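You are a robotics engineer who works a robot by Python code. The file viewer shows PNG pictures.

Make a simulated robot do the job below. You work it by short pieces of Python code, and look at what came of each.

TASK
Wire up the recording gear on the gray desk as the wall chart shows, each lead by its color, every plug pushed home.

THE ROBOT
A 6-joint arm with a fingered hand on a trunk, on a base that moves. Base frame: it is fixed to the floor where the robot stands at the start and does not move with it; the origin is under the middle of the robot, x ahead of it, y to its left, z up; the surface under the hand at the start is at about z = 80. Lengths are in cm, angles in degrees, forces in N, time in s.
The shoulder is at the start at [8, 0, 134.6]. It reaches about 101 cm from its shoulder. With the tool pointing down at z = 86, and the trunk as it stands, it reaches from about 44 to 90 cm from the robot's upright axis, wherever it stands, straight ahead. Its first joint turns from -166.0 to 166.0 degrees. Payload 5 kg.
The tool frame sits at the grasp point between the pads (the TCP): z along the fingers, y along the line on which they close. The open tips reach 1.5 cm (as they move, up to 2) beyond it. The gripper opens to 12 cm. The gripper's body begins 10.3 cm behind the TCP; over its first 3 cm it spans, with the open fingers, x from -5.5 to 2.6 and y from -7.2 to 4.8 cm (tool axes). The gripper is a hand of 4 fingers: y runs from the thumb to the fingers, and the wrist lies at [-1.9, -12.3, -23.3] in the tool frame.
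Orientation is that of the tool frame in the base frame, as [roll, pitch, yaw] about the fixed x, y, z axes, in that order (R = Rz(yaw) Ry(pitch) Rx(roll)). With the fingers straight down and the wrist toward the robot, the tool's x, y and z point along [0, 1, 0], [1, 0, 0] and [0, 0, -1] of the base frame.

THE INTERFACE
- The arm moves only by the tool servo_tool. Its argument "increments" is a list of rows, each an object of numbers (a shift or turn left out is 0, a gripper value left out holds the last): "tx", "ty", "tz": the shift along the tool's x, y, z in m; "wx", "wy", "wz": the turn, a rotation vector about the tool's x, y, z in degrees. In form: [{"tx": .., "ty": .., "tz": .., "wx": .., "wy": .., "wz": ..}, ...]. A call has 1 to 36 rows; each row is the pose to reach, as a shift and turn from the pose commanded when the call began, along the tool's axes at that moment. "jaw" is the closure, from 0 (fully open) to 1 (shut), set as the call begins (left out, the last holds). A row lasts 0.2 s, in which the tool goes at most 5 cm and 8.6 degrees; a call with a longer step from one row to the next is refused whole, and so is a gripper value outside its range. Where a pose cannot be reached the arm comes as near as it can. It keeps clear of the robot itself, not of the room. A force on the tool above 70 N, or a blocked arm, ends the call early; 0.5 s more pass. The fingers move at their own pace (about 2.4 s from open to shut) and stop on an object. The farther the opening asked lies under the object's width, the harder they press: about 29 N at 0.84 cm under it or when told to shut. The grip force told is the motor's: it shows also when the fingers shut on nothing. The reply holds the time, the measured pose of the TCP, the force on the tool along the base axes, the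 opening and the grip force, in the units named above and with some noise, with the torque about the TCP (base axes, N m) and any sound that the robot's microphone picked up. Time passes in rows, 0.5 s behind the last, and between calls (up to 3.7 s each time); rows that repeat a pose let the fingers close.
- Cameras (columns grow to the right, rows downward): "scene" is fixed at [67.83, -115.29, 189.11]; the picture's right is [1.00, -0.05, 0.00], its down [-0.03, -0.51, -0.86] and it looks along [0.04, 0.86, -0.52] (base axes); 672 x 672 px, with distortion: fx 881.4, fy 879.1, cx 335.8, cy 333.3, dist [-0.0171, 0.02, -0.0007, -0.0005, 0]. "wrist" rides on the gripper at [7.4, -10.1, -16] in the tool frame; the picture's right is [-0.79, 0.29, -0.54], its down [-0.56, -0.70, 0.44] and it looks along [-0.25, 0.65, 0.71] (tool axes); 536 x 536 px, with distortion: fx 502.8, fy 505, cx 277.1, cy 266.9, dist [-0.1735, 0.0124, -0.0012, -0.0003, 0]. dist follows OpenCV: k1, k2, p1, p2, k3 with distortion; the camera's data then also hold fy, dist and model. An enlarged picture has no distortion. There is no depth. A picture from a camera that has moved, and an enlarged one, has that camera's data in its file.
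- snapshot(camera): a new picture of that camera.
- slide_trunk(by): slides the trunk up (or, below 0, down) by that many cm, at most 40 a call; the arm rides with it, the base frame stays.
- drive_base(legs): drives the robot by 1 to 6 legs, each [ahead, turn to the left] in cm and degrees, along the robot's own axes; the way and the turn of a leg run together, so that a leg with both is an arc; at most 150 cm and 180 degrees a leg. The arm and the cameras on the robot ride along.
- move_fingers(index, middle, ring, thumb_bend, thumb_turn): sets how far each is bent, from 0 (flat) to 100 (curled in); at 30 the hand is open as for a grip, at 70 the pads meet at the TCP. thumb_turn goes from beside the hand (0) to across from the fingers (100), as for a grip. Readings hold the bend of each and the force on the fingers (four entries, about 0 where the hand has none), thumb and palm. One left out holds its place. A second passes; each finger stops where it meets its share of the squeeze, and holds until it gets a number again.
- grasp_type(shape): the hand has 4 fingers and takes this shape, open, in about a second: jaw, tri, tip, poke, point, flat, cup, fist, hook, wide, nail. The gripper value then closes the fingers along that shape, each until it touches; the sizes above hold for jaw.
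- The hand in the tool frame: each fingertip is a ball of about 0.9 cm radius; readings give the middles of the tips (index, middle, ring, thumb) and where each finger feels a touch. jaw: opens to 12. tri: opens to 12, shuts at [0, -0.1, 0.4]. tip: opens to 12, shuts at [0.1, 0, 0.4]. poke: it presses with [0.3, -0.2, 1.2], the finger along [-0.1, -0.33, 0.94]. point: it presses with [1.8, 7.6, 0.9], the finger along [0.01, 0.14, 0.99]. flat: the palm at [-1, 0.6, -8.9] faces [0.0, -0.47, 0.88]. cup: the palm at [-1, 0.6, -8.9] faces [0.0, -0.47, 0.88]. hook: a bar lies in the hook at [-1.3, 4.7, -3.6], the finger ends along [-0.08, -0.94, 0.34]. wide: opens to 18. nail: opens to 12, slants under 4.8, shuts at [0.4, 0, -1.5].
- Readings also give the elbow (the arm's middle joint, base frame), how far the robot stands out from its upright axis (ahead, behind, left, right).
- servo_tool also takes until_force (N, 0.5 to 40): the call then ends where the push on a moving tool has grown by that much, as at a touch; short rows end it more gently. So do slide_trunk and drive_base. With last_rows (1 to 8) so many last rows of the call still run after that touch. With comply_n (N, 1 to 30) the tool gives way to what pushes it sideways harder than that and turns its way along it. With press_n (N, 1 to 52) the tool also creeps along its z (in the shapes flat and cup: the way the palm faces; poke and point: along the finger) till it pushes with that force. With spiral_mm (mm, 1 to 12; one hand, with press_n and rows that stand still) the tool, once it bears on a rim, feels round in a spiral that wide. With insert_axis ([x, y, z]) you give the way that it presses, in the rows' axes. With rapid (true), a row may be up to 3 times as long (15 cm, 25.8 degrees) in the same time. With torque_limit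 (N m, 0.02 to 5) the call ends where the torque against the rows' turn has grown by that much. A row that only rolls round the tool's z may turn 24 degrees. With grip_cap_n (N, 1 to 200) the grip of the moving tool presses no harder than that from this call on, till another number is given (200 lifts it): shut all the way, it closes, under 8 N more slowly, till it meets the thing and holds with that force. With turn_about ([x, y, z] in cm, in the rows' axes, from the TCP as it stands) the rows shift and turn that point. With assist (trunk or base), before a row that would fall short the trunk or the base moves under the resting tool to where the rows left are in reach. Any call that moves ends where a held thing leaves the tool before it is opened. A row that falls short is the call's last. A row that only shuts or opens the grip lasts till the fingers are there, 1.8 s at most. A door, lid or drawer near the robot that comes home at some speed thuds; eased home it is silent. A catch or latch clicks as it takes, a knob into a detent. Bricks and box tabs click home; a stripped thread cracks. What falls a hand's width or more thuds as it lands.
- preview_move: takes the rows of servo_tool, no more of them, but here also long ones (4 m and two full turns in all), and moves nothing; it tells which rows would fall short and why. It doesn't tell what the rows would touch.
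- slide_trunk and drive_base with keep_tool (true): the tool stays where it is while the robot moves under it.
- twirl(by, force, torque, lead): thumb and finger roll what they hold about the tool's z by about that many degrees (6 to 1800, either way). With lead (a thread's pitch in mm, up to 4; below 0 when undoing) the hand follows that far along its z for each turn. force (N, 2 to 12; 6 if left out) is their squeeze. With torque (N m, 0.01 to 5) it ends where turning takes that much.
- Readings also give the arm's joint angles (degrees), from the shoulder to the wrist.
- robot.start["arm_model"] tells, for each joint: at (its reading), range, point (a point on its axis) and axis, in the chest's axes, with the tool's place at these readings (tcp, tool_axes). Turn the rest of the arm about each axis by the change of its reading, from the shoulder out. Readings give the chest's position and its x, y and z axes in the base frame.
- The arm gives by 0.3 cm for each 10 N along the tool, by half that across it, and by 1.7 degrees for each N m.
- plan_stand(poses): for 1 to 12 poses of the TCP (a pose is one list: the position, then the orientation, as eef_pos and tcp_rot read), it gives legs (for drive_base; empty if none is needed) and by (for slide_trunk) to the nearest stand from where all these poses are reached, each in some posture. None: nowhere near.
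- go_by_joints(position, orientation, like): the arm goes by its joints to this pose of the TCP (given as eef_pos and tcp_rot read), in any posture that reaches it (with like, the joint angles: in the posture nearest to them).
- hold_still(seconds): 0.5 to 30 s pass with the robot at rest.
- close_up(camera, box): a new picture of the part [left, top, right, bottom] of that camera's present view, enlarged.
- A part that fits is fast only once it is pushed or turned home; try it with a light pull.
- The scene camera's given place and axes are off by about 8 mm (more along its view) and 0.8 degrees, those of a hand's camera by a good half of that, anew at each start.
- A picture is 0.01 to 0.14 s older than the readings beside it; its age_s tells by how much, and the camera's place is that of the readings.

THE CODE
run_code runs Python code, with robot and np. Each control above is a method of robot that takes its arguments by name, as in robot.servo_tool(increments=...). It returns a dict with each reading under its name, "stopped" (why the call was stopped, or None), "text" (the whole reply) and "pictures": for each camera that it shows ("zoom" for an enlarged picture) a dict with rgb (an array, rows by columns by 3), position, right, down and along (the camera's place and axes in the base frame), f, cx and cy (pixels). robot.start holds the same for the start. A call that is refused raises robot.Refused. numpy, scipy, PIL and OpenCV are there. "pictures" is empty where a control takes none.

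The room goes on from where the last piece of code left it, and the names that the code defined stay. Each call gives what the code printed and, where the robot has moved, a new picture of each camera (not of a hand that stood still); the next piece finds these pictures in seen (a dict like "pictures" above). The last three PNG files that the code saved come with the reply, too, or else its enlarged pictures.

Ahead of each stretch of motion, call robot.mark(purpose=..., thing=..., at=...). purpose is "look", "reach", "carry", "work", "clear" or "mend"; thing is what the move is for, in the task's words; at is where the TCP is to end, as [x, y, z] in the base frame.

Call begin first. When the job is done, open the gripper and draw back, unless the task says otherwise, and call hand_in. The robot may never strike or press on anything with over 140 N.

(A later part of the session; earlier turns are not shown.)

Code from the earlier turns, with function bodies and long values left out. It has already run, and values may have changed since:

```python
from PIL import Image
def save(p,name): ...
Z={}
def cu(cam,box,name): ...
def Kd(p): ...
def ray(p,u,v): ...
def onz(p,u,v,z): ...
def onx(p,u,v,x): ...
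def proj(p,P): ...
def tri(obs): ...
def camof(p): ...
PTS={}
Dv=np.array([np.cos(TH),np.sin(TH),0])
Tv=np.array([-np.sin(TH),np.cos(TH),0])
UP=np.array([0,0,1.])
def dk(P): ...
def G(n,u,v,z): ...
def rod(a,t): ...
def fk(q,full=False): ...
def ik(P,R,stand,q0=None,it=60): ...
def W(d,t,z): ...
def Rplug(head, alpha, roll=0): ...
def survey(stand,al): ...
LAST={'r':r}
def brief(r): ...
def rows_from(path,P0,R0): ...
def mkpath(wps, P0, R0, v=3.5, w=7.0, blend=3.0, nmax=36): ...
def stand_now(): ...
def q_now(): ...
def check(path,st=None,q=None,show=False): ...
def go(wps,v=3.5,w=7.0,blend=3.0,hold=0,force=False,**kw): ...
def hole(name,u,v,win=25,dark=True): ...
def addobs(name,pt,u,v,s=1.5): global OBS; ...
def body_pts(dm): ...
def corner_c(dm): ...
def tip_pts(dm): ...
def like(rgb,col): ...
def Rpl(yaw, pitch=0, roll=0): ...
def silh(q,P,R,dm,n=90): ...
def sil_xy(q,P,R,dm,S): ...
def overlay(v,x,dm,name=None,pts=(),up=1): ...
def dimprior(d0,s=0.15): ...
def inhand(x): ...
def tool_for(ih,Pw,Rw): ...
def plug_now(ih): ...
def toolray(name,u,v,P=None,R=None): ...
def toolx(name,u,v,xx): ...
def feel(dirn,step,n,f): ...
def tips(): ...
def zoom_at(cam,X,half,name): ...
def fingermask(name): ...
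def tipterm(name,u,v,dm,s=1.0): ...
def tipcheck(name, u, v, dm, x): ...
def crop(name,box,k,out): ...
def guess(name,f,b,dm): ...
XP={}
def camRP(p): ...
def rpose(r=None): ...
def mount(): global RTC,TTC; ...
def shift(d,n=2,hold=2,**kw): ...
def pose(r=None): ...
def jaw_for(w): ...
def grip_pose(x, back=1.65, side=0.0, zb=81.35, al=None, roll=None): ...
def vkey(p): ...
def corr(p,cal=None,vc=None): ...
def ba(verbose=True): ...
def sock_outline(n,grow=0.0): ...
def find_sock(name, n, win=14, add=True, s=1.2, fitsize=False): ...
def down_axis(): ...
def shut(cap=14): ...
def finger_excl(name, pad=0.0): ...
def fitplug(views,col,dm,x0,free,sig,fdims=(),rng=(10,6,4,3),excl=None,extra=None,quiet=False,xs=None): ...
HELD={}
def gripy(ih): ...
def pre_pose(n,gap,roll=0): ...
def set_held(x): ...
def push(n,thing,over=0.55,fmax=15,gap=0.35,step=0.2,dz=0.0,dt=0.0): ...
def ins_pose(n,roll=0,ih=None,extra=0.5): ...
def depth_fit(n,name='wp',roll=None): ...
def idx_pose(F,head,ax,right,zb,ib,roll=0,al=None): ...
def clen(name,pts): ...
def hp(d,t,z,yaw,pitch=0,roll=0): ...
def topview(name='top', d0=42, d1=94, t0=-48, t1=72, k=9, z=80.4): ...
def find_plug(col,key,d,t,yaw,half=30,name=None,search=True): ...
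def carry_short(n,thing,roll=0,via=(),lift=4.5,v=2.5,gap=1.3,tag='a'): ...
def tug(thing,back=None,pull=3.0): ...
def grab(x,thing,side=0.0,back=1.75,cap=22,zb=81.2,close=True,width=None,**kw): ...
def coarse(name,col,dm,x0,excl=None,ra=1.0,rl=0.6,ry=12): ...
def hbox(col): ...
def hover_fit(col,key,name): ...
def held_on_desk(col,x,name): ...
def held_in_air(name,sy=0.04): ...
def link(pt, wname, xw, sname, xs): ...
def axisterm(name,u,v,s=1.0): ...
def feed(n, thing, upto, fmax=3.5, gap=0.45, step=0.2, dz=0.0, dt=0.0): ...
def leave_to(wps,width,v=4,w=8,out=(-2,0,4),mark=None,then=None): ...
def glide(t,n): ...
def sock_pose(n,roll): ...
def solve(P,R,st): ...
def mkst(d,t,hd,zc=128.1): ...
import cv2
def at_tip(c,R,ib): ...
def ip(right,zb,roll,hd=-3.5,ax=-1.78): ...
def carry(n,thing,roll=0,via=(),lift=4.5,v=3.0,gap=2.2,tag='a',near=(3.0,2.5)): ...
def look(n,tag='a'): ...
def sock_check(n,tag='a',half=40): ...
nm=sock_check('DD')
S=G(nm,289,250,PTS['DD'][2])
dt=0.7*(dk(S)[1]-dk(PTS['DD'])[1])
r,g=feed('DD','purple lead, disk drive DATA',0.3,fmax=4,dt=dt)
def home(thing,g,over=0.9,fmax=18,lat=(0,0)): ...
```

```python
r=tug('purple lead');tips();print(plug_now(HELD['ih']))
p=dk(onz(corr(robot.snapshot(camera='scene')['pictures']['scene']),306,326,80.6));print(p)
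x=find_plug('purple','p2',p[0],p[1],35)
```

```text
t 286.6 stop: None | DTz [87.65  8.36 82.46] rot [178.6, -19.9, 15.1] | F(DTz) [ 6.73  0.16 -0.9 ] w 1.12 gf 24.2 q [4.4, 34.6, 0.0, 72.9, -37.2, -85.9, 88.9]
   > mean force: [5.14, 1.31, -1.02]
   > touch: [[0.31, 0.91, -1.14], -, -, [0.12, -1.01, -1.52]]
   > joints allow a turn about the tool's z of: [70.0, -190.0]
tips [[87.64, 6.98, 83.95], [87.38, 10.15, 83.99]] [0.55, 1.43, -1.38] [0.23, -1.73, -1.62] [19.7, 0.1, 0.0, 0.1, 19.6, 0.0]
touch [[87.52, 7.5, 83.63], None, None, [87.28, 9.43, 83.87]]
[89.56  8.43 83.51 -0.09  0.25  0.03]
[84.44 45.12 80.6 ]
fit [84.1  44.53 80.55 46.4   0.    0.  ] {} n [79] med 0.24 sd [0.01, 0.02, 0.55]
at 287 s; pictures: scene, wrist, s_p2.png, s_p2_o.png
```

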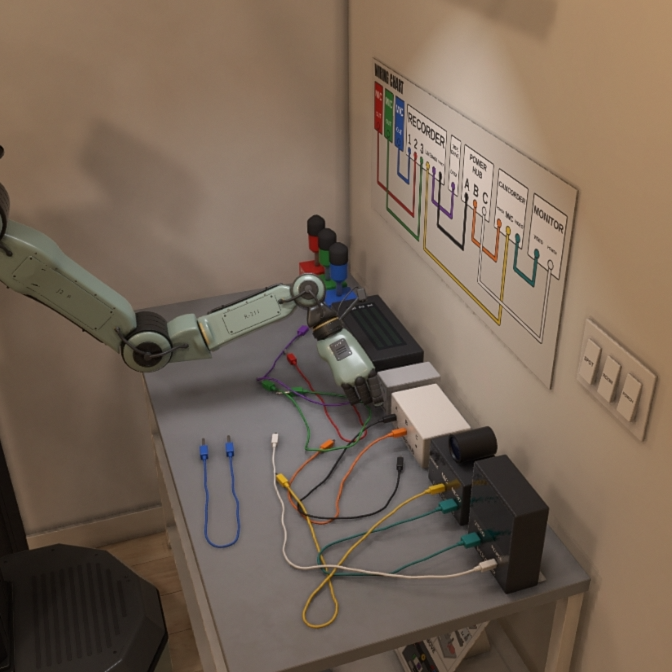

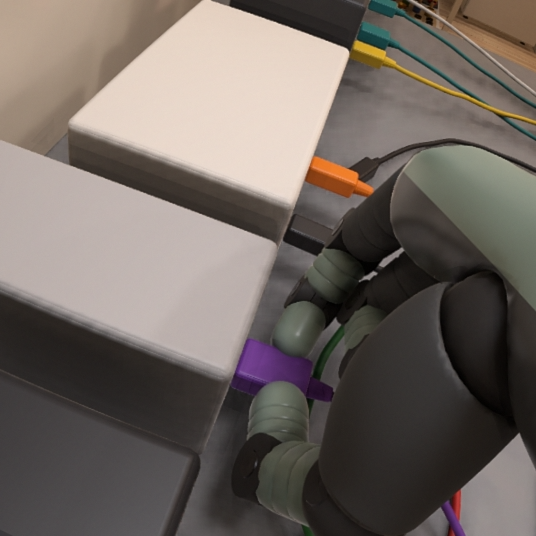

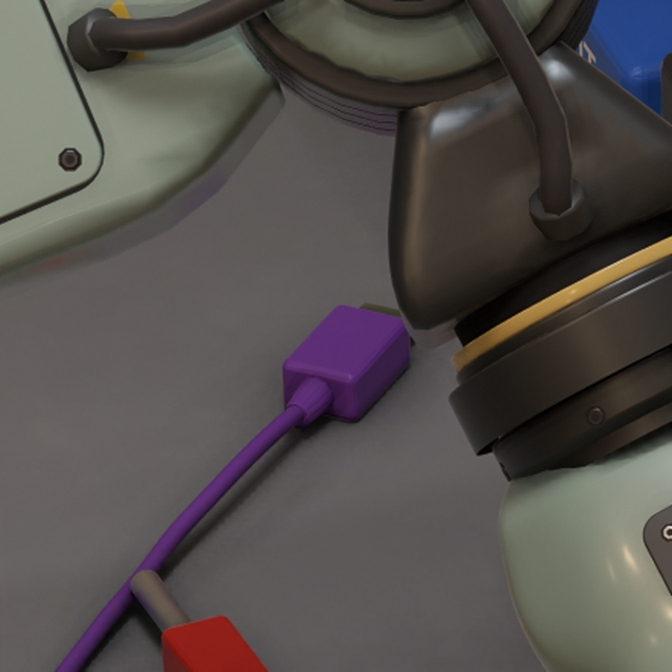

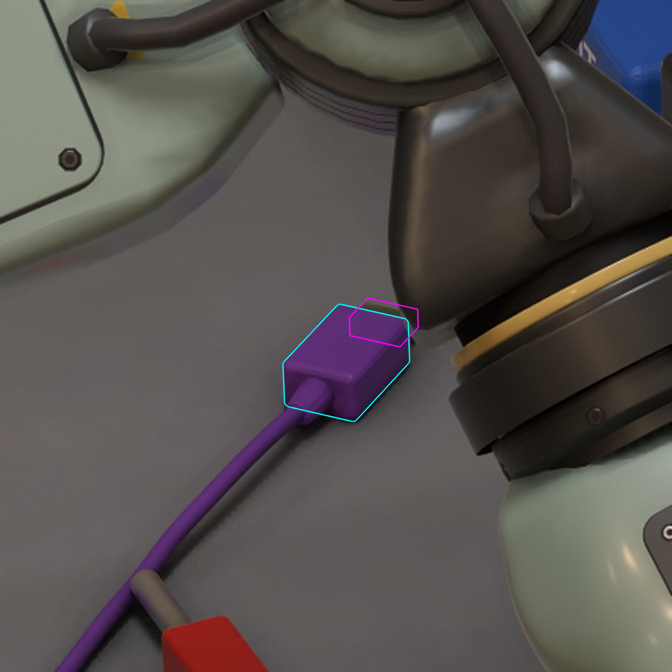

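```python
x=XP['p2'];xh=x.copy();xh[3]-=2
Ph,Rh=grip_pose(xh,1.8,0,82.9,roll=-1.5)
r=leave_to([(W(81,26,88),Rplug(20,22,-1)),(Ph+[0,0,2.5],Rh),(Ph,Rh)],2.7,mark='purple lead');tips()
for n in('R1','R2','R3','LINE','DATA','POW'):
    uv=proj(corr(seen['wrist']) if False else corr(LAST['wpic']),PTS[n])[0];print(n,uv.round(0))
hover_fit('purple','p2','h_p2')
```

```text
t 288.9 stop: None | DTz [87.62  8.37 82.48] rot [178.6, -19.9, 15.1] | F(DTz) [-0.57 -1.19 -0.5 ] w 2.81 gf 0.1 q [4.4, 34.7, 0.0, 72.7, -37.3, -86.0, 89.0]
   > mean force: [0.14, -0.12, -0.48]
   > joints allow a turn about the tool's z of: [60.0, -190.0]
t 292.0 stop: None | DTz [82.74 43.34 81.26] rot [178.4, -20.1, 61.8] | F(DTz) [-0.04 -0.82 -0.1 ] w 2.77 gf 0.1 q [-22.0, 22.3, 0.0, 91.5, -27.9, -81.0, 69.5]
   > joints allow a turn about the tool's z of: [110.0, -220.0]
tips [[84.25, 41.62, 82.85], [80.91, 44.85, 82.74]] [0.43, 2.36, -1.56] [0.31, -2.28, -1.61] [0.0, 0.0, 0.0, 0.0, 0.0, 0.0]
R1 [312. 208.]
R2 [381. 194.]
R3 [437. 182.]
LINE [484. 173.]
DATA [522. 166.]
POW [553. 160.]
fit [84.15 44.55 80.55 46.26  0.    0.  ] {} n [57] med 0.24 sd [0.01, 0.01, 0.43]
moved by [ 0.05  0.02  0.   -0.14  0.    0.  ]
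at 292 s; pictures: scene, wrist, h_p2.png, h_p2_o.png
```

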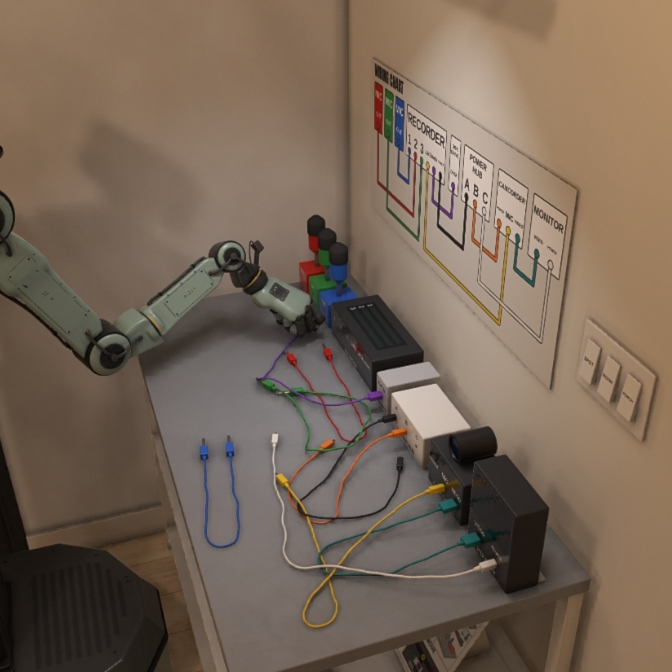

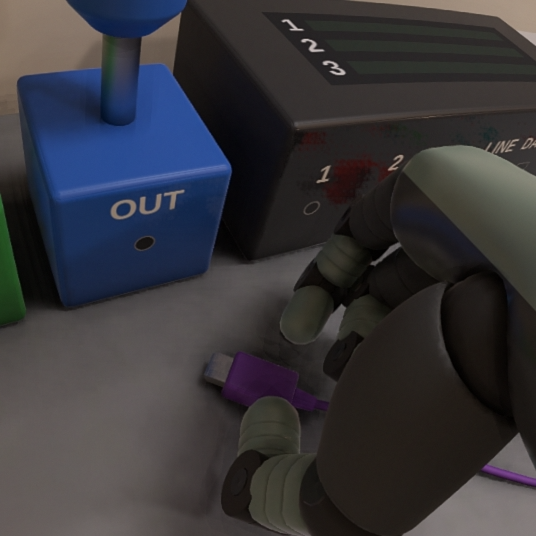

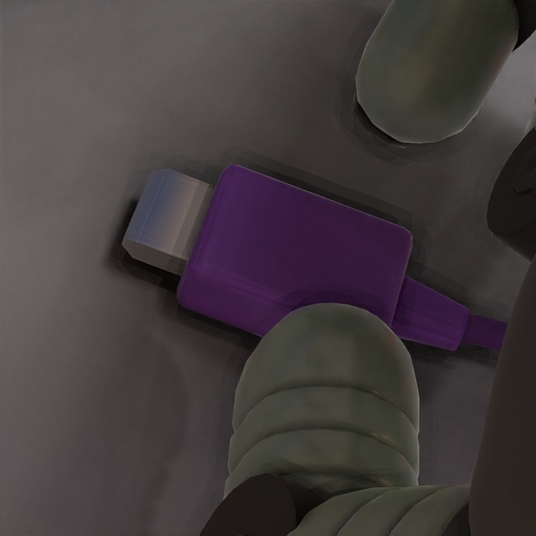

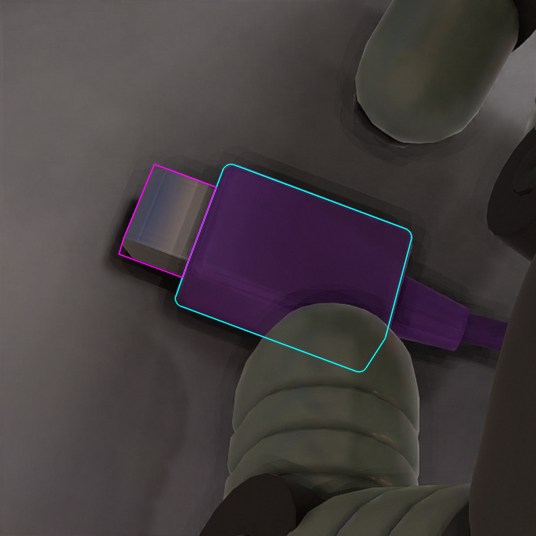

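```python
for n in('MB','R1'):
    zoom_at('wrist',PTS[n],45,'w_%s_q'%n);find_sock('w_%s_q'%n,n,win=24,add=True)
def pick(col,key,thing,back=1.75,roll=-1.5,dyaw=-2,side=0.0,zb=81.0,cap=24):
    x=XP[key];xh=x.copy();xh[3]+=dyaw
    # the pinch point lies on the plug's own axis
    c=W(*x[:3])+Rpl(x[3])@[-back,-side,0];xh[:3]=dk(c)
    grab(xh,thing,0,0,cap,zb,True,roll=roll)
    P,R=pose();c=P+R@(0.5*(np.array(LAST['r']['fingertips'][0])+np.array(LAST['r']['fingertips'][3])))
    x0=np.r_[dk(c+Rpl(x[3]+2)@[back,0,0]),x[3]+2,0,0]
    return held_on_desk(col,x0,'hd_'+key)
xg=pick('purple','p2','purple lead')
```

```text
w_MB_q MB score 0.60 shift -3.7 -2.5 [270.7 271.3]
w_R1_q R1 score 0.95 shift 0.0 0.0 [270.  276.3]
t 293.4 stop: None | DTz [83.26 43.43 79.47] rot [178.4, -20.1, 61.8] | F(DTz) [-0.52 -0.68  0.9 ] w 2.77 gf 0.1 q [-21.7, 22.2, 0.0, 88.6, -28.0, -78.2, 70.8]
   > touch: [-, -, -, [-0.28, -2.64, -0.75]]
   > joints allow a turn about the tool's z of: [110.0, -220.0]
tips [[84.72, 41.61, 81.16], [81.38, 44.83, 81.05]] [0.43, 2.36, -1.56] [0.31, -2.28, -1.61] [0.0, 0.0, 0.0, 0.1, 0.6, 0.1]
touch [None, None, None, [80.96, 44.89, 80.04]]
t 295.8 stop: None | DTz [83.26 43.31 79.43] rot [178.3, -20.3, 61.7] | F(DTz) [-0.57 -0.14  3.1 ] w 1.19 gf 24.0 q [-21.7, 22.1, 0.0, 88.6, -28.0, -78.0, 70.8]
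   > mean force: [-0.37, -0.14, 3.22]
   > touch: [[0.09, 0.69, -0.98], -, -, [0.09, -1.13, -1.2]]
   > joints allow a turn about the tool's z of: [110.0, -220.0]
tips [[84.17, 42.34, 81.08], [81.74, 44.29, 81.08]] [0.62, 1.37, -1.5] [0.29, -1.72, -1.71] [20.1, 0.0, 0.0, 0.1, 20.6, 0.1]
touch [[83.48, 42.59, 80.39], None, None, [82.15, 43.85, 80.55]]
fit [84.14 44.35 80.55 45.43 -0.07 -0.16] {'L': 2.738, 'w': 1.745, 'h': 1.155} n [42] med 0.21 sd [0.01, 0.01, 0.02, 0.56, 0.62, 1.98, 0.01, 0.01, 0.02]
in hand [ 1.75 -0.1  -0.56] touch [[0.09, 0.69, -0.98], None, None, [0.09, -1.13, -1.2]]
at 296 s; pictures: scene, wrist, w_R1_q.png, hd_p2.png, hd_p2_o.png
```

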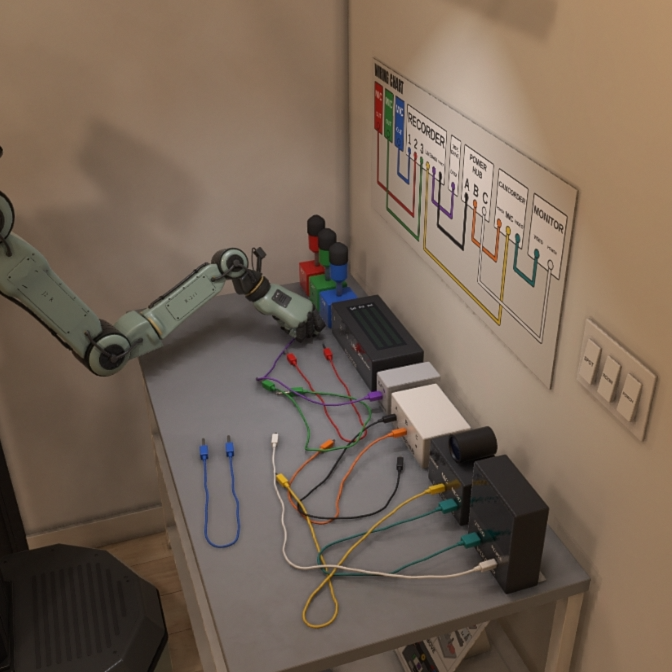

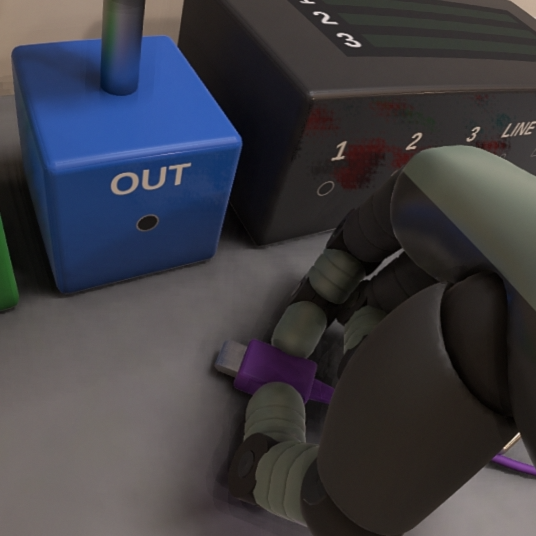

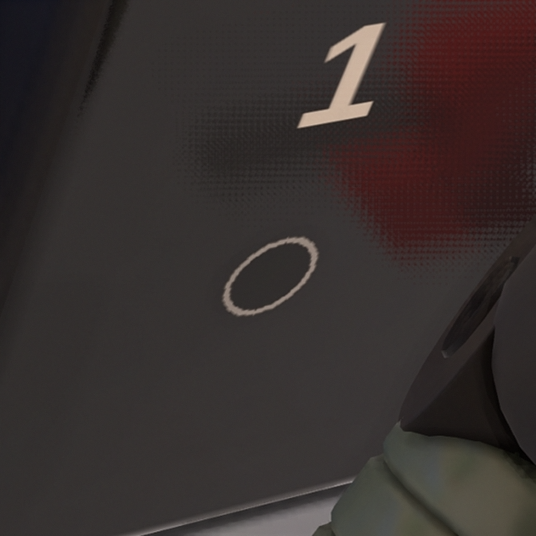

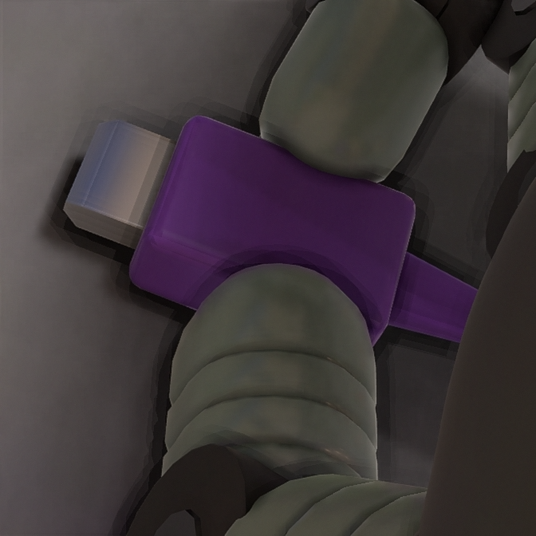

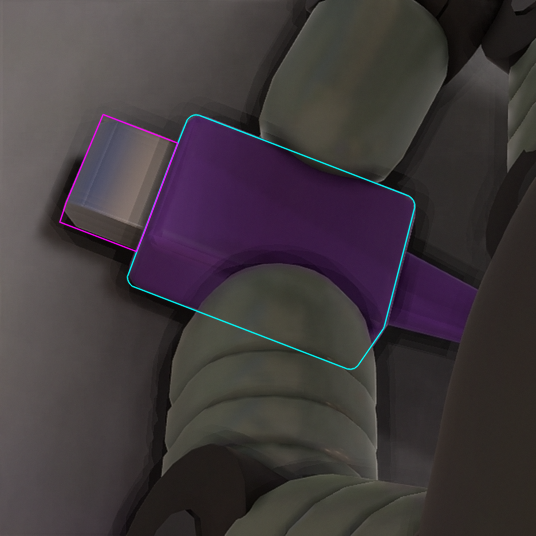

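```python
ba(False)
via=[hp(79,38,100,35,22,0),hp(77,29,112,20,38,0),hp(79,15,110,0,36,0),hp(81,17,94,0,14,0)]
Pt,Rt=pre_pose('DATA',2.2,0);P0,R0=pose()
path=mkpath([(P0+[0,0,4],R0)]+via+[(Pt-1.5*Dv+[0,0,2.5],Rt),(Pt,Rt)],P0,R0,4.0,7.5,2.5,35);print(len(path),check(path))
xg=carry('DATA','purple lead, recorder DATA',0,via=via,lift=4,v=4.0,near=(1.5,2.5))
nm=sock_check('DATA');print(proj(corr(Z[nm]),PTS['DATA']))
Image.open('air_DATAa_o.png').save('air_DATAa_o.png');Image.open('sc_DATAa_o.png').save('sc_DATAa_o.png')
```

```text
22 (np.float64(0.01220924219666007), np.float64(9.69676741830807), array([ -7.7 ,  30.14,  80.32, -40.9 , -94.67,  95.3 ]))
t 300.7 stop: None | DTz [84.8  20.72 82.28] rot [178.2, -20.1, 16.6] | F(DTz) [-0.47 -0.17 -0.5 ] w 1.14 gf 24.0 q [-7.6, 30.2, 0.0, 80.2, -40.9, -94.4, 95.0]
   > touch: [[0.15, 0.79, -0.97], -, -, [0.15, -0.97, -1.21]]
   > joints allow a turn about the tool's z of: [80.0, -250.0]
tips [[84.7, 19.39, 83.79], [84.45, 22.5, 83.84]] [0.49, 1.39, -1.42] [0.26, -1.71, -1.65] [19.2, 0.0, 0.0, 0.0, 19.3, 0.0]
touch [[84.54, 19.98, 83.24], None, None, [84.49, 21.74, 83.41]]
fit [86.28 20.85 83.33  0.44 -0.23 -0.34] {} n [47] med 0.21 sd [0.01, 0.02, 0.04, 0.52, 0.74, 1.47]
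expected [86.2  20.85 83.37  0.28 -0.16 -0.26]
socket [89.3  20.87 83.45]
[[276.8 264.9]]
at 301 s; pictures: scene, wrist, w_DATA_a_o.png, air_DATAa_o.png, sc_DATAa_o.png
```

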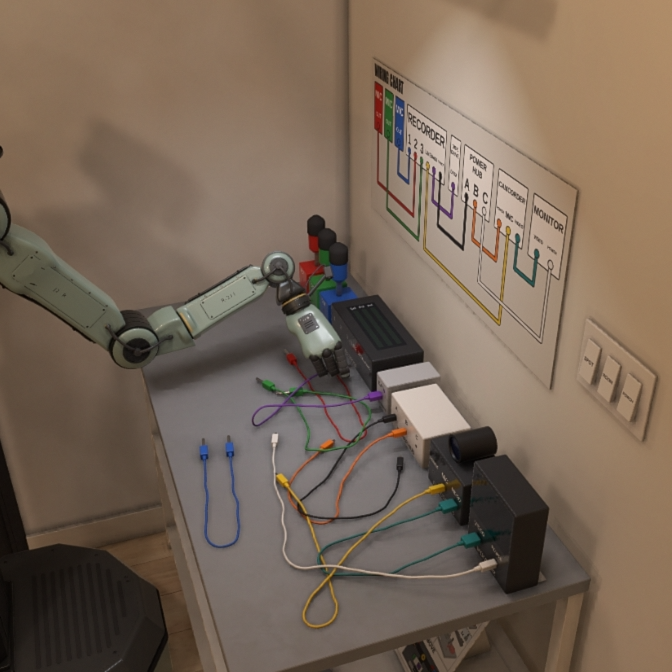

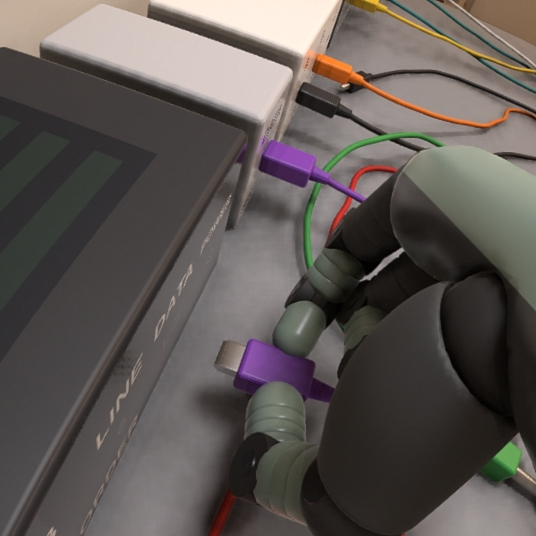

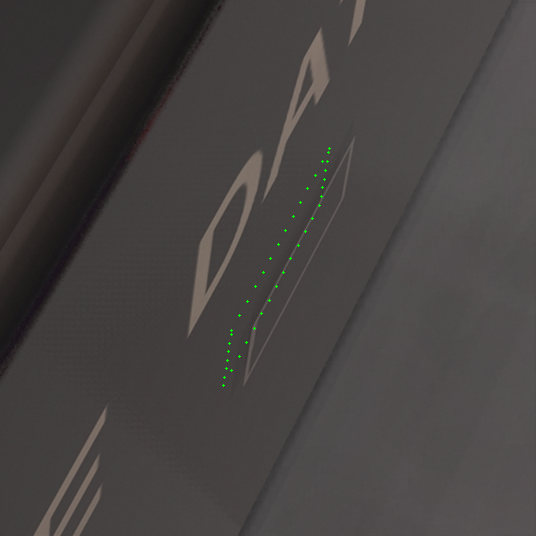

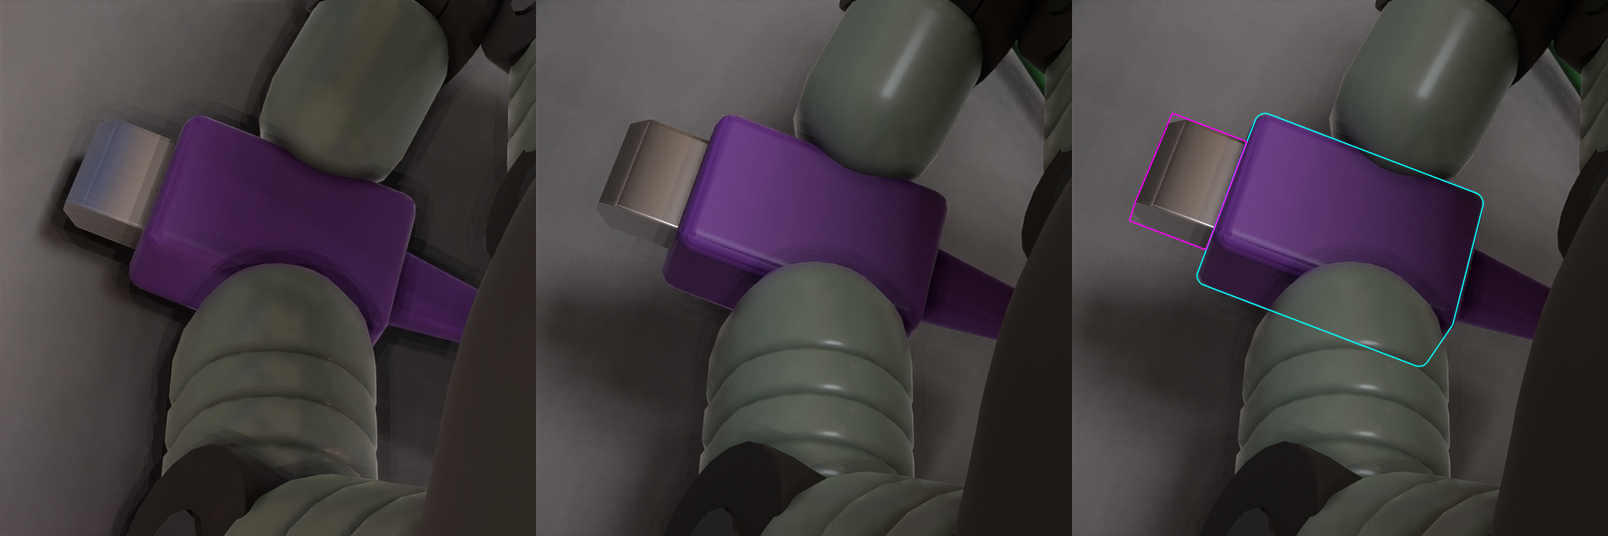

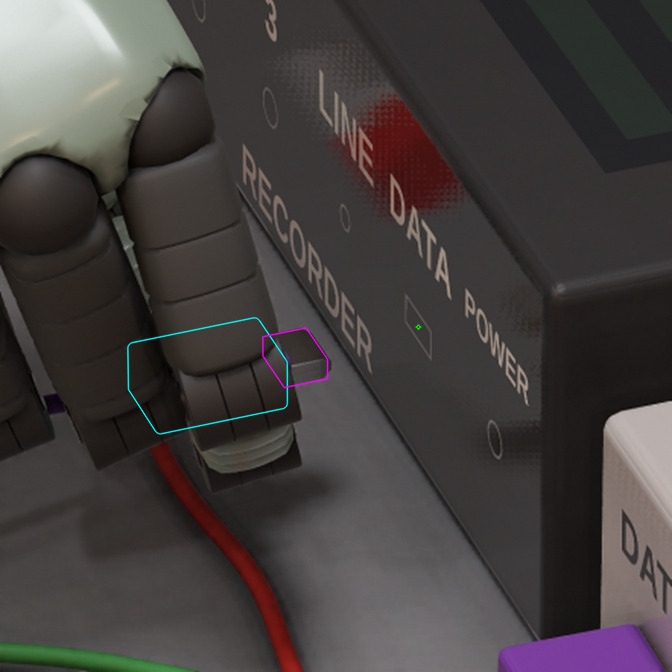

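```python
S=G(nm,299,260.75,PTS['DATA'][2]);print(dk(S),dk(PTS['DATA']))
addobs(nm,'DATA',299,260.75,2.0)
dt=0.7*(dk(S)[1]-dk(PTS['DATA'])[1])
r,g=feed('DATA','purple lead, recorder DATA',0.3,fmax=4,dt=dt)
cu('wrist',[150,290,350,470],'wp');zoom_at('scene',PTS['DATA']-1.0*Dv,22,'sc')
```

```text
[89.19 20.79 83.45] [89.3  20.87 83.45]
t 303.3 stop: stopped in row 10: the force on the tool changed by as much as was asked; the commanded pose now lies on the row's line, as far along as the tool got | DTz [86.8  20.71 82.29] rot [178.7, -20.2, 15.8] | F(DTz) [-2.07 -2.72 -2.  ] w 1.17 gf 23.9 q [-7.3, 33.2, 0.0, 75.0, -40.5, -93.0, 96.7]
   > touch: [[0.94, 0.67, -1.24], -, -, [0.51, -0.99, -1.51]]
   > joints allow a turn about the tool's z of: [80.0, -250.0]
   > stopped in row 10: the force on the tool changed by as much as was asked; the commanded pose now lies on the row's line, as far along as the tool got
plug if rigid [88.35 20.87 83.4  -0.13 -0.11  0.19] socket [89.3  20.87 83.45] gap 0.95
at 303 s; pictures: scene, wrist, wp.png, sc.png
```

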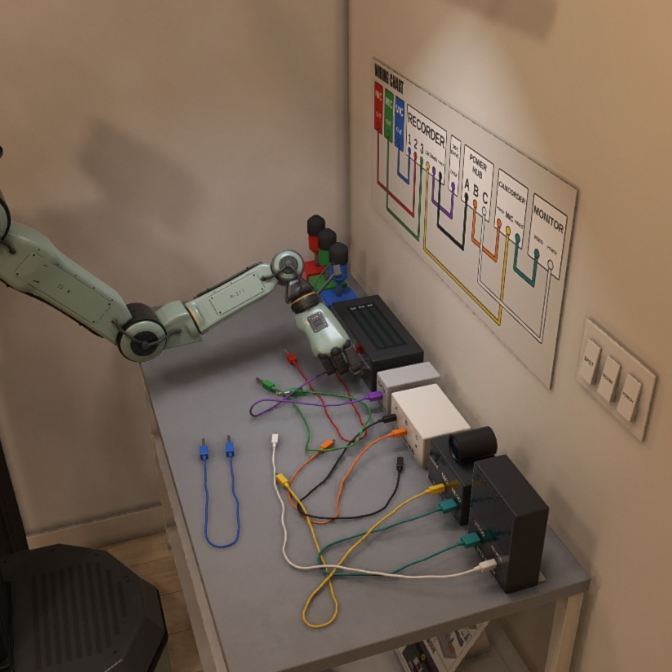

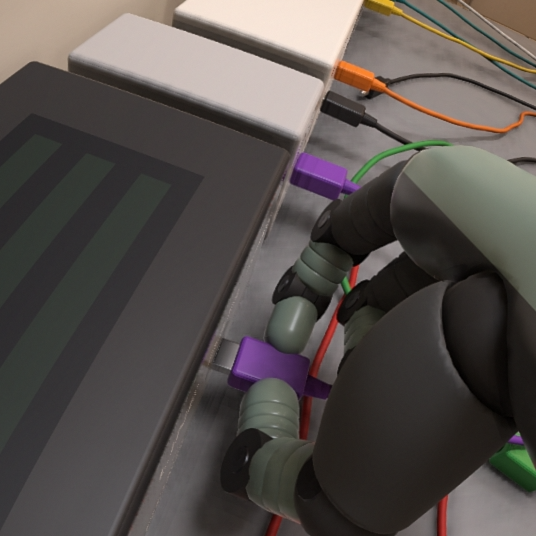

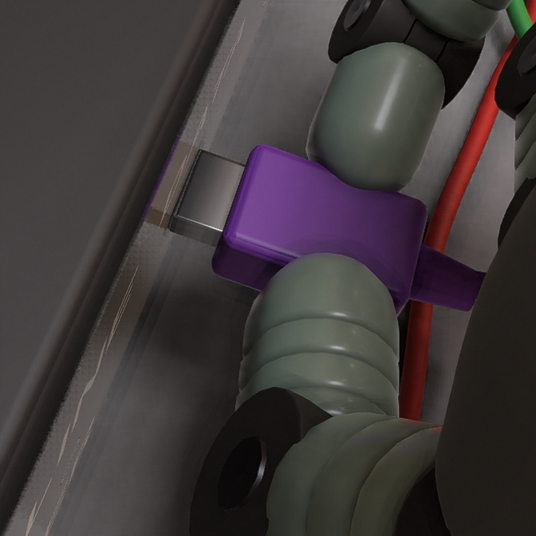

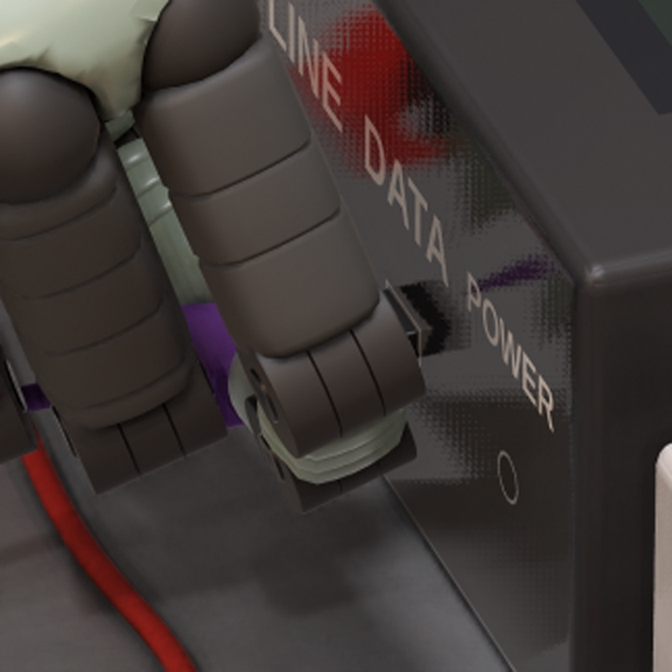

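```python
tips();print(LAST['r']['fingertips'],LAST['r']['bend'],LAST['r']['wrist_torque'])
ih_old=HELD['ih']
xg=held_in_air('air_DATAb',sy=0.1)
nm=sock_check('DATA','b',45)
zoom_at('scene',PTS['DATA']-1.0*Dv,22,'sc');overlay('sc',xg,HELD['dm'],pts=[PTS['DATA']])
Image.open('air_DATAb_o.png').save('air_DATAb_o.png');Image.open(nm+'_o.png').save(nm+'_o.png')
```

```text
tips [[87.12, 19.51, 84.01], [86.85, 22.55, 84.1]] [0.88, 1.29, -1.45] [0.61, -1.74, -1.71] [20.8, 0.1, 0.1, 0.0, 19.2, 0.0]
touch [[87.26, 20.12, 83.82], None, None, [86.81, 21.8, 83.89]]
[[0.88, 1.29, -1.45], [-1.17, -0.33, -6.96], [-3.33, -0.53, -7.81], [0.61, -1.74, -1.71]] [74.0, 100.0, 100.0, 48.0, 100.0] [0.05, 0.05, -0.01]
fit [88.36 20.91 83.47  1.05 -0.19  0.22] {} n [12] med 0.23 sd [0.5, 0.06, 0.09, 1.07, 1.44, 1.5]
expected [88.35 20.87 83.4  -0.13 -0.11  0.19]
at 303 s; pictures: sc_o.png, air_DATAb_o.png, w_DATA_b_o.png
```

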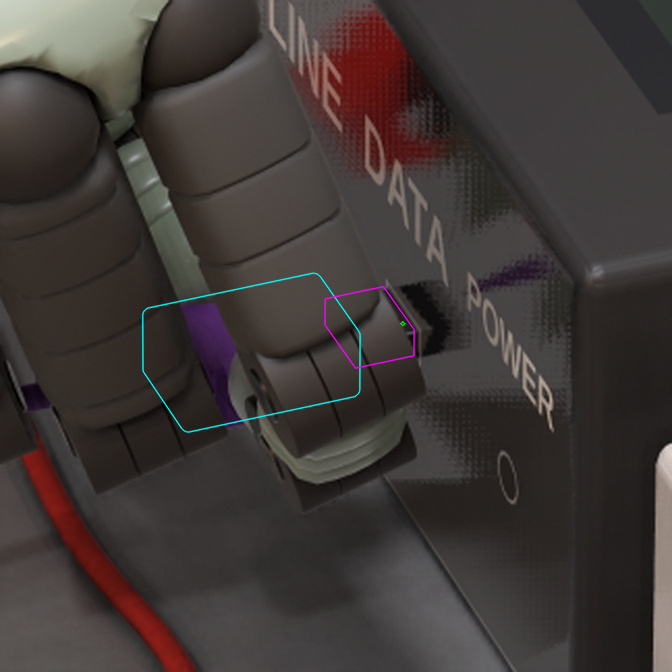

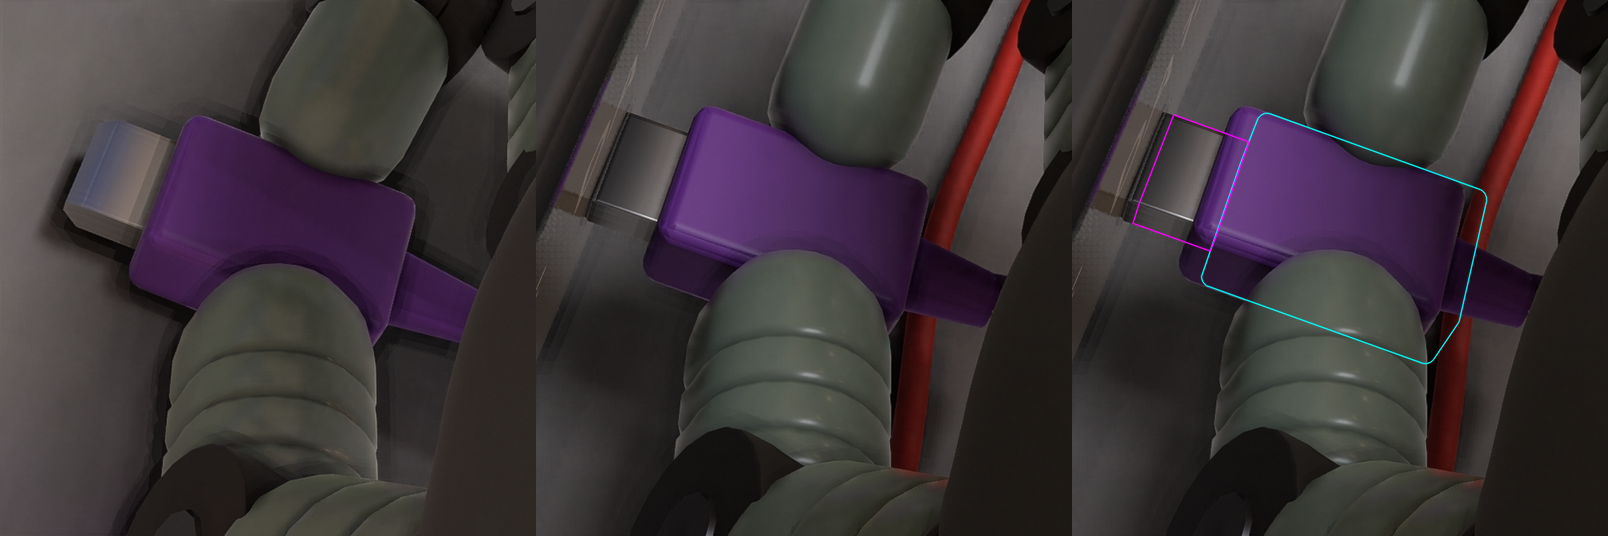

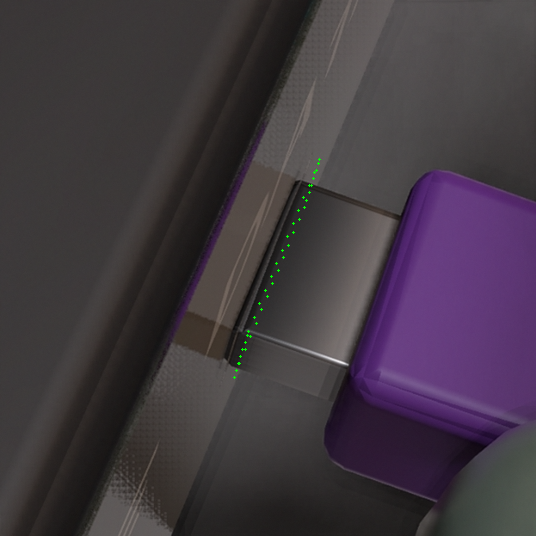

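```python
HELD['ih']=ih_old
ok=home('purple lead, recorder DATA',0.65,over=1.1,fmax=14,lat=(-0.04,0))
cu('wrist',[150,290,350,470],'wp');zoom_at('scene',PTS['DATA']-1.0*Dv,22,'sc')
```

```text
t 305.8 stop: stopped in row 9: the force on the tool changed by as much as was asked; the commanded pose now lies on the row's line, as far along as the tool got | DTz [87.83 20.71 82.34] rot [178.7, -20.4, 15.9] | F(DTz) [-3.82  0.84 -0.2 ] w 1.17 gf 24.1 q [-7.2, 34.8, 0.0, 72.4, -40.4, -91.9, 97.3]
   > touch: [[0.19, 0.68, -1.08], -, -, [0.2, -1.18, -1.11]]
   > joints allow a turn about the tool's z of: [80.0, -230.0]
   > heard: snap
   > stopped in row 9: the force on the tool changed by as much as was asked; the commanded pose now lies on the row's line, as far along as the tool got
tips [[87.72, 19.36, 84.03], [87.67, 22.56, 84.12]] [0.51, 1.42, -1.53] [0.44, -1.77, -1.72] [20.7, 0.1, 0.0, 0.1, 21.3, 0.0]
touch [[87.6, 20.09, 83.49], None, None, [87.64, 21.95, 83.48]]
plug if rigid [89.33 20.84 83.48 -0.09  0.06  0.07]
at 306 s; pictures: scene, wrist, wp.png, sc.png
```

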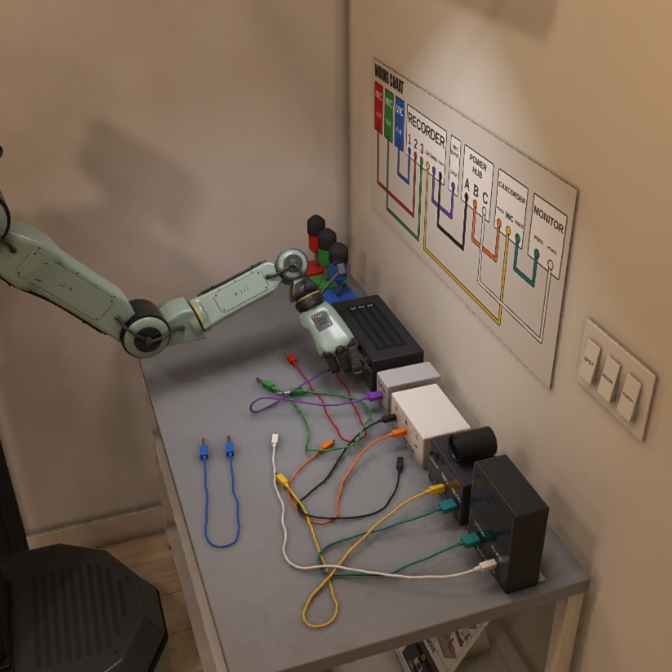

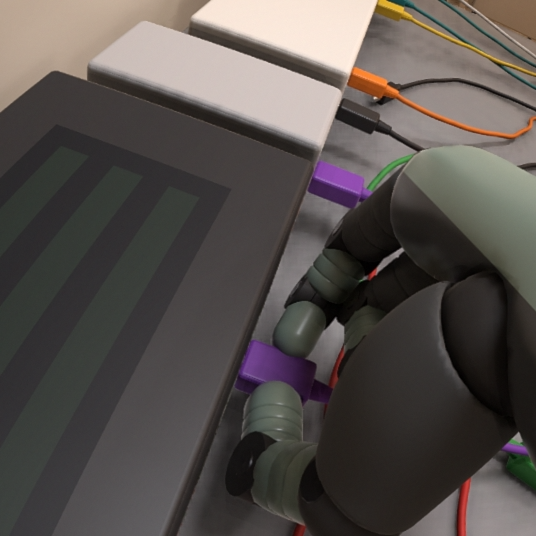

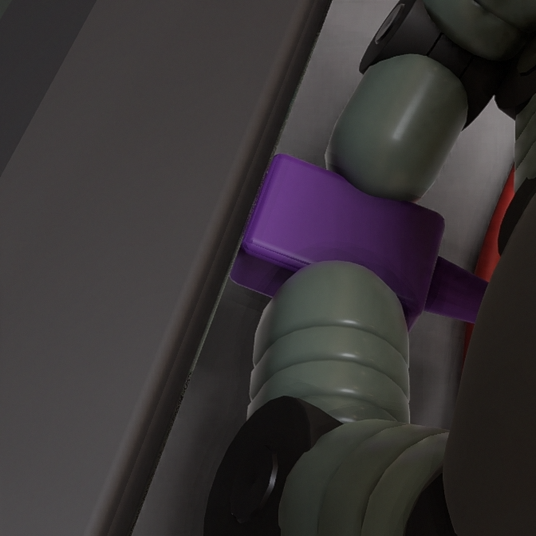

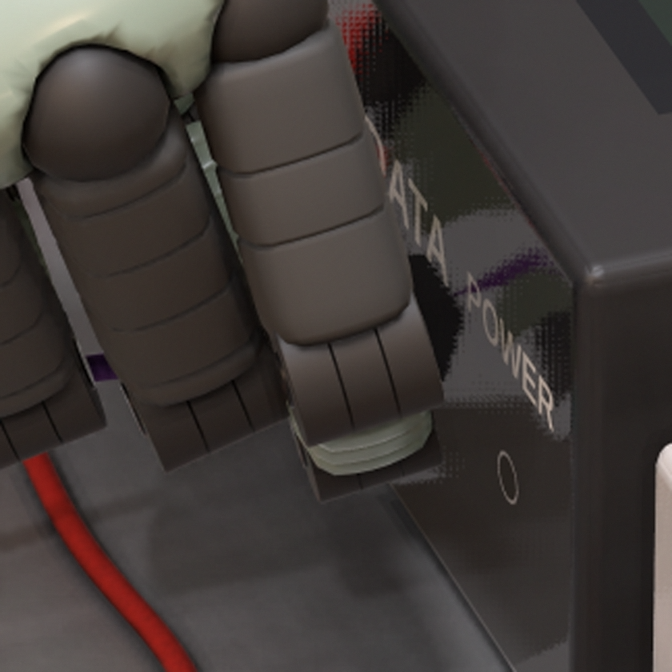

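```python
r=tug('purple lead',back=0.5);tips();print(plug_now(HELD['ih']))
topview(k=14,d0=46,d1=92,t0=-30,t1=45)
zoom_at('scene',W(73,0,80.5),70,'s_a');zoom_at('scene',W(72,20,80.5),55,'s_b')
```

```text
t 306.8 stop: None | DTz [87.66 20.81 82.34] rot [178.7, -20.3, 16.0] | F(DTz) [ 5.36  0.47 -0.7 ] w 1.11 gf 24.1 q [-7.3, 34.3, 0.0, 73.3, -40.4, -92.3, 97.0]
   > mean force: [4.56, 1.3, -1.1]
   > touch: [[0.26, 0.67, -1.18], -, -, [0.45, -1.21, -1.33]]
   > joints allow a turn about the tool's z of: [80.0, -250.0]
tips [[87.58, 19.49, 84.0], [87.68, 22.8, 84.05]] [0.51, 1.42, -1.53] [0.58, -1.89, -1.63] [18.5, 0.0, 0.1, 0.0, 19.3, 0.0]
touch [[87.48, 20.24, 83.57], None, None, [87.64, 22.12, 83.74]]
[89.18 20.98 83.45  0.09  0.04  0.06]
at 307 s; pictures: scene, wrist, top.png, s_a.png, s_b.png
```

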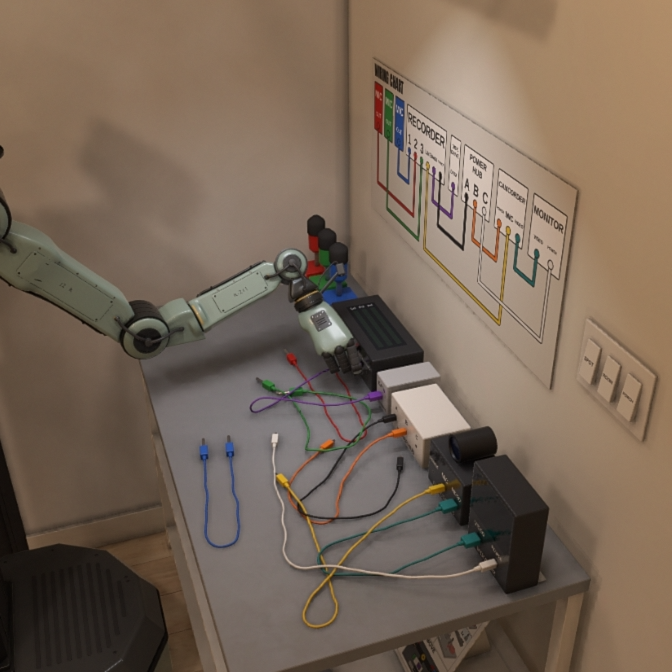

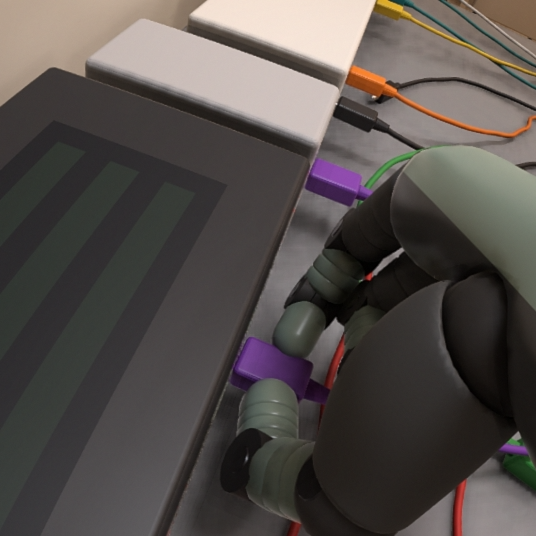

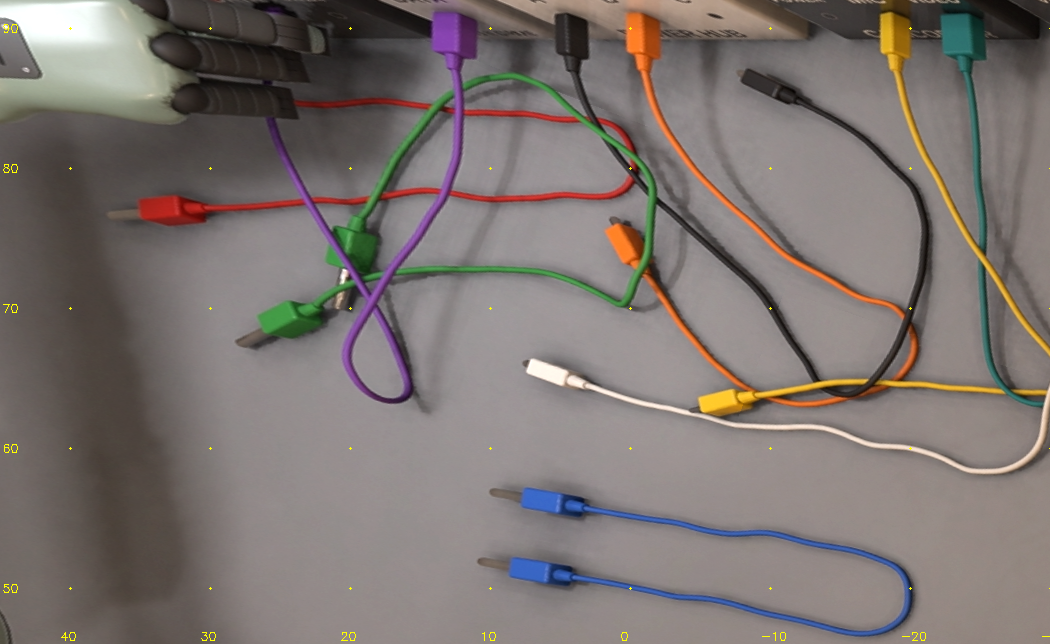

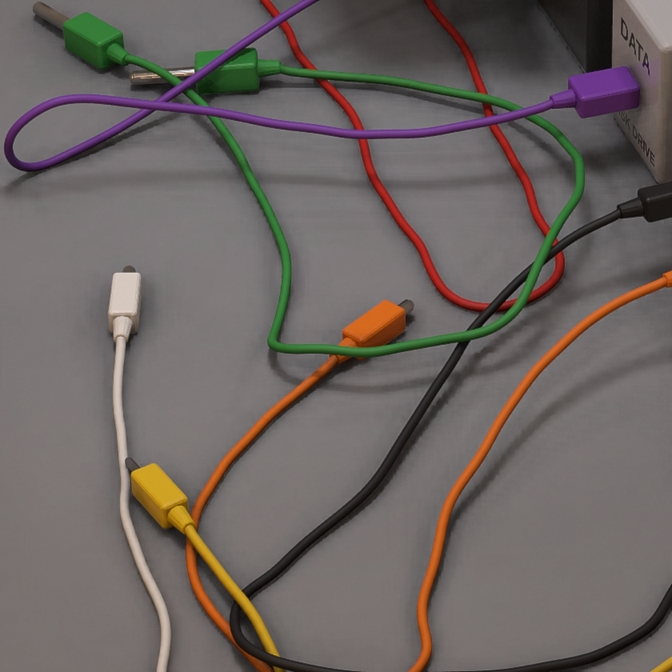

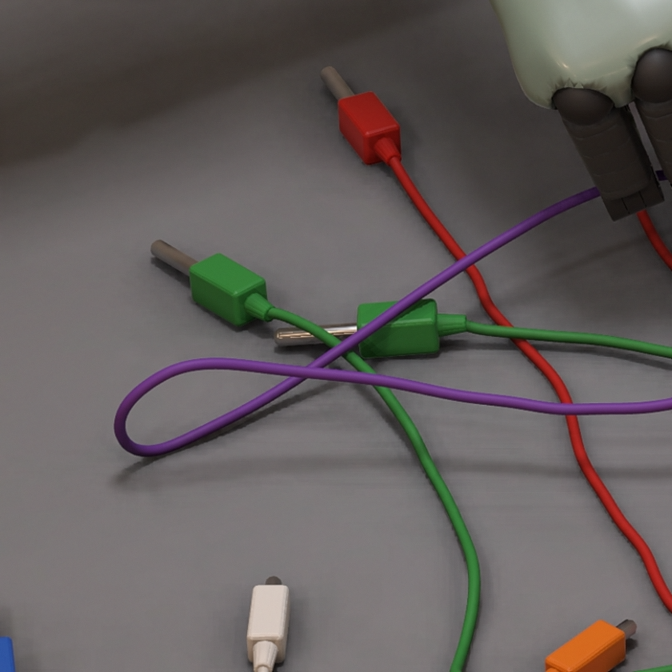

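```python
def onT(name,u,v,t):
    o,r=ray(corr(Z[name]),u,v);s=(t-o@Tv)/(r@Tv);return dk(o+s*r)
for n,pts in {'MB':[(414,303),(373,365),(454,358),(378,425),(451,420),(415,500)],'MG':[(365,243),(326,298),(404,292),(368,440)],'MR':[(319,188),(281,238),(357,232),(323,380)]}.items():
    print(n,[onT('s_wall2',u,v,dk(PTS[n])[1]).round(1).tolist() for u,v in pts])
P,R=pose();C=P+R@[7.4,-10.1,-16];print('cam',dk(C))
zoom_at('scene',C,35,'s_cam');q=corr(Z['s_cam']);im=np.ascontiguousarray(Z['s_cam']['rgb'].copy())
for dd in range(-4,5):
    u,v=proj(q,C+dd*Dv)[0];cv2.circle(im,(int(u),int(v)),3,(255,255,0) if dd else (255,0,0),-1)
for dz in range(-4,5):
    u,v=proj(q,C+dz*UP)[0];cv2.circle(im,(int(u),int(v)),2,(0,255,255),-1)
Image.fromarray(im).save('s_cam_o.png')
```

```text
MB [[93.5, 46.5, 100.9], [91.0, 46.5, 97.4], [95.8, 46.5, 97.0], [91.2, 46.5, 93.6], [95.6, 46.5, 93.2], [93.4, 46.5, 88.4]]
MG [[93.4, 55.0, 100.9], [91.0, 55.0, 97.8], [95.8, 55.0, 97.4], [93.4, 55.0, 88.1]]
MR [[93.4, 63.5, 100.8], [91.0, 63.5, 98.0], [95.8, 63.5, 97.6], [93.4, 63.5, 88.1]]
cam [89.25 31.32 99.71]
at 307 s; pictures: s_cam.png, s_cam_o.png
```

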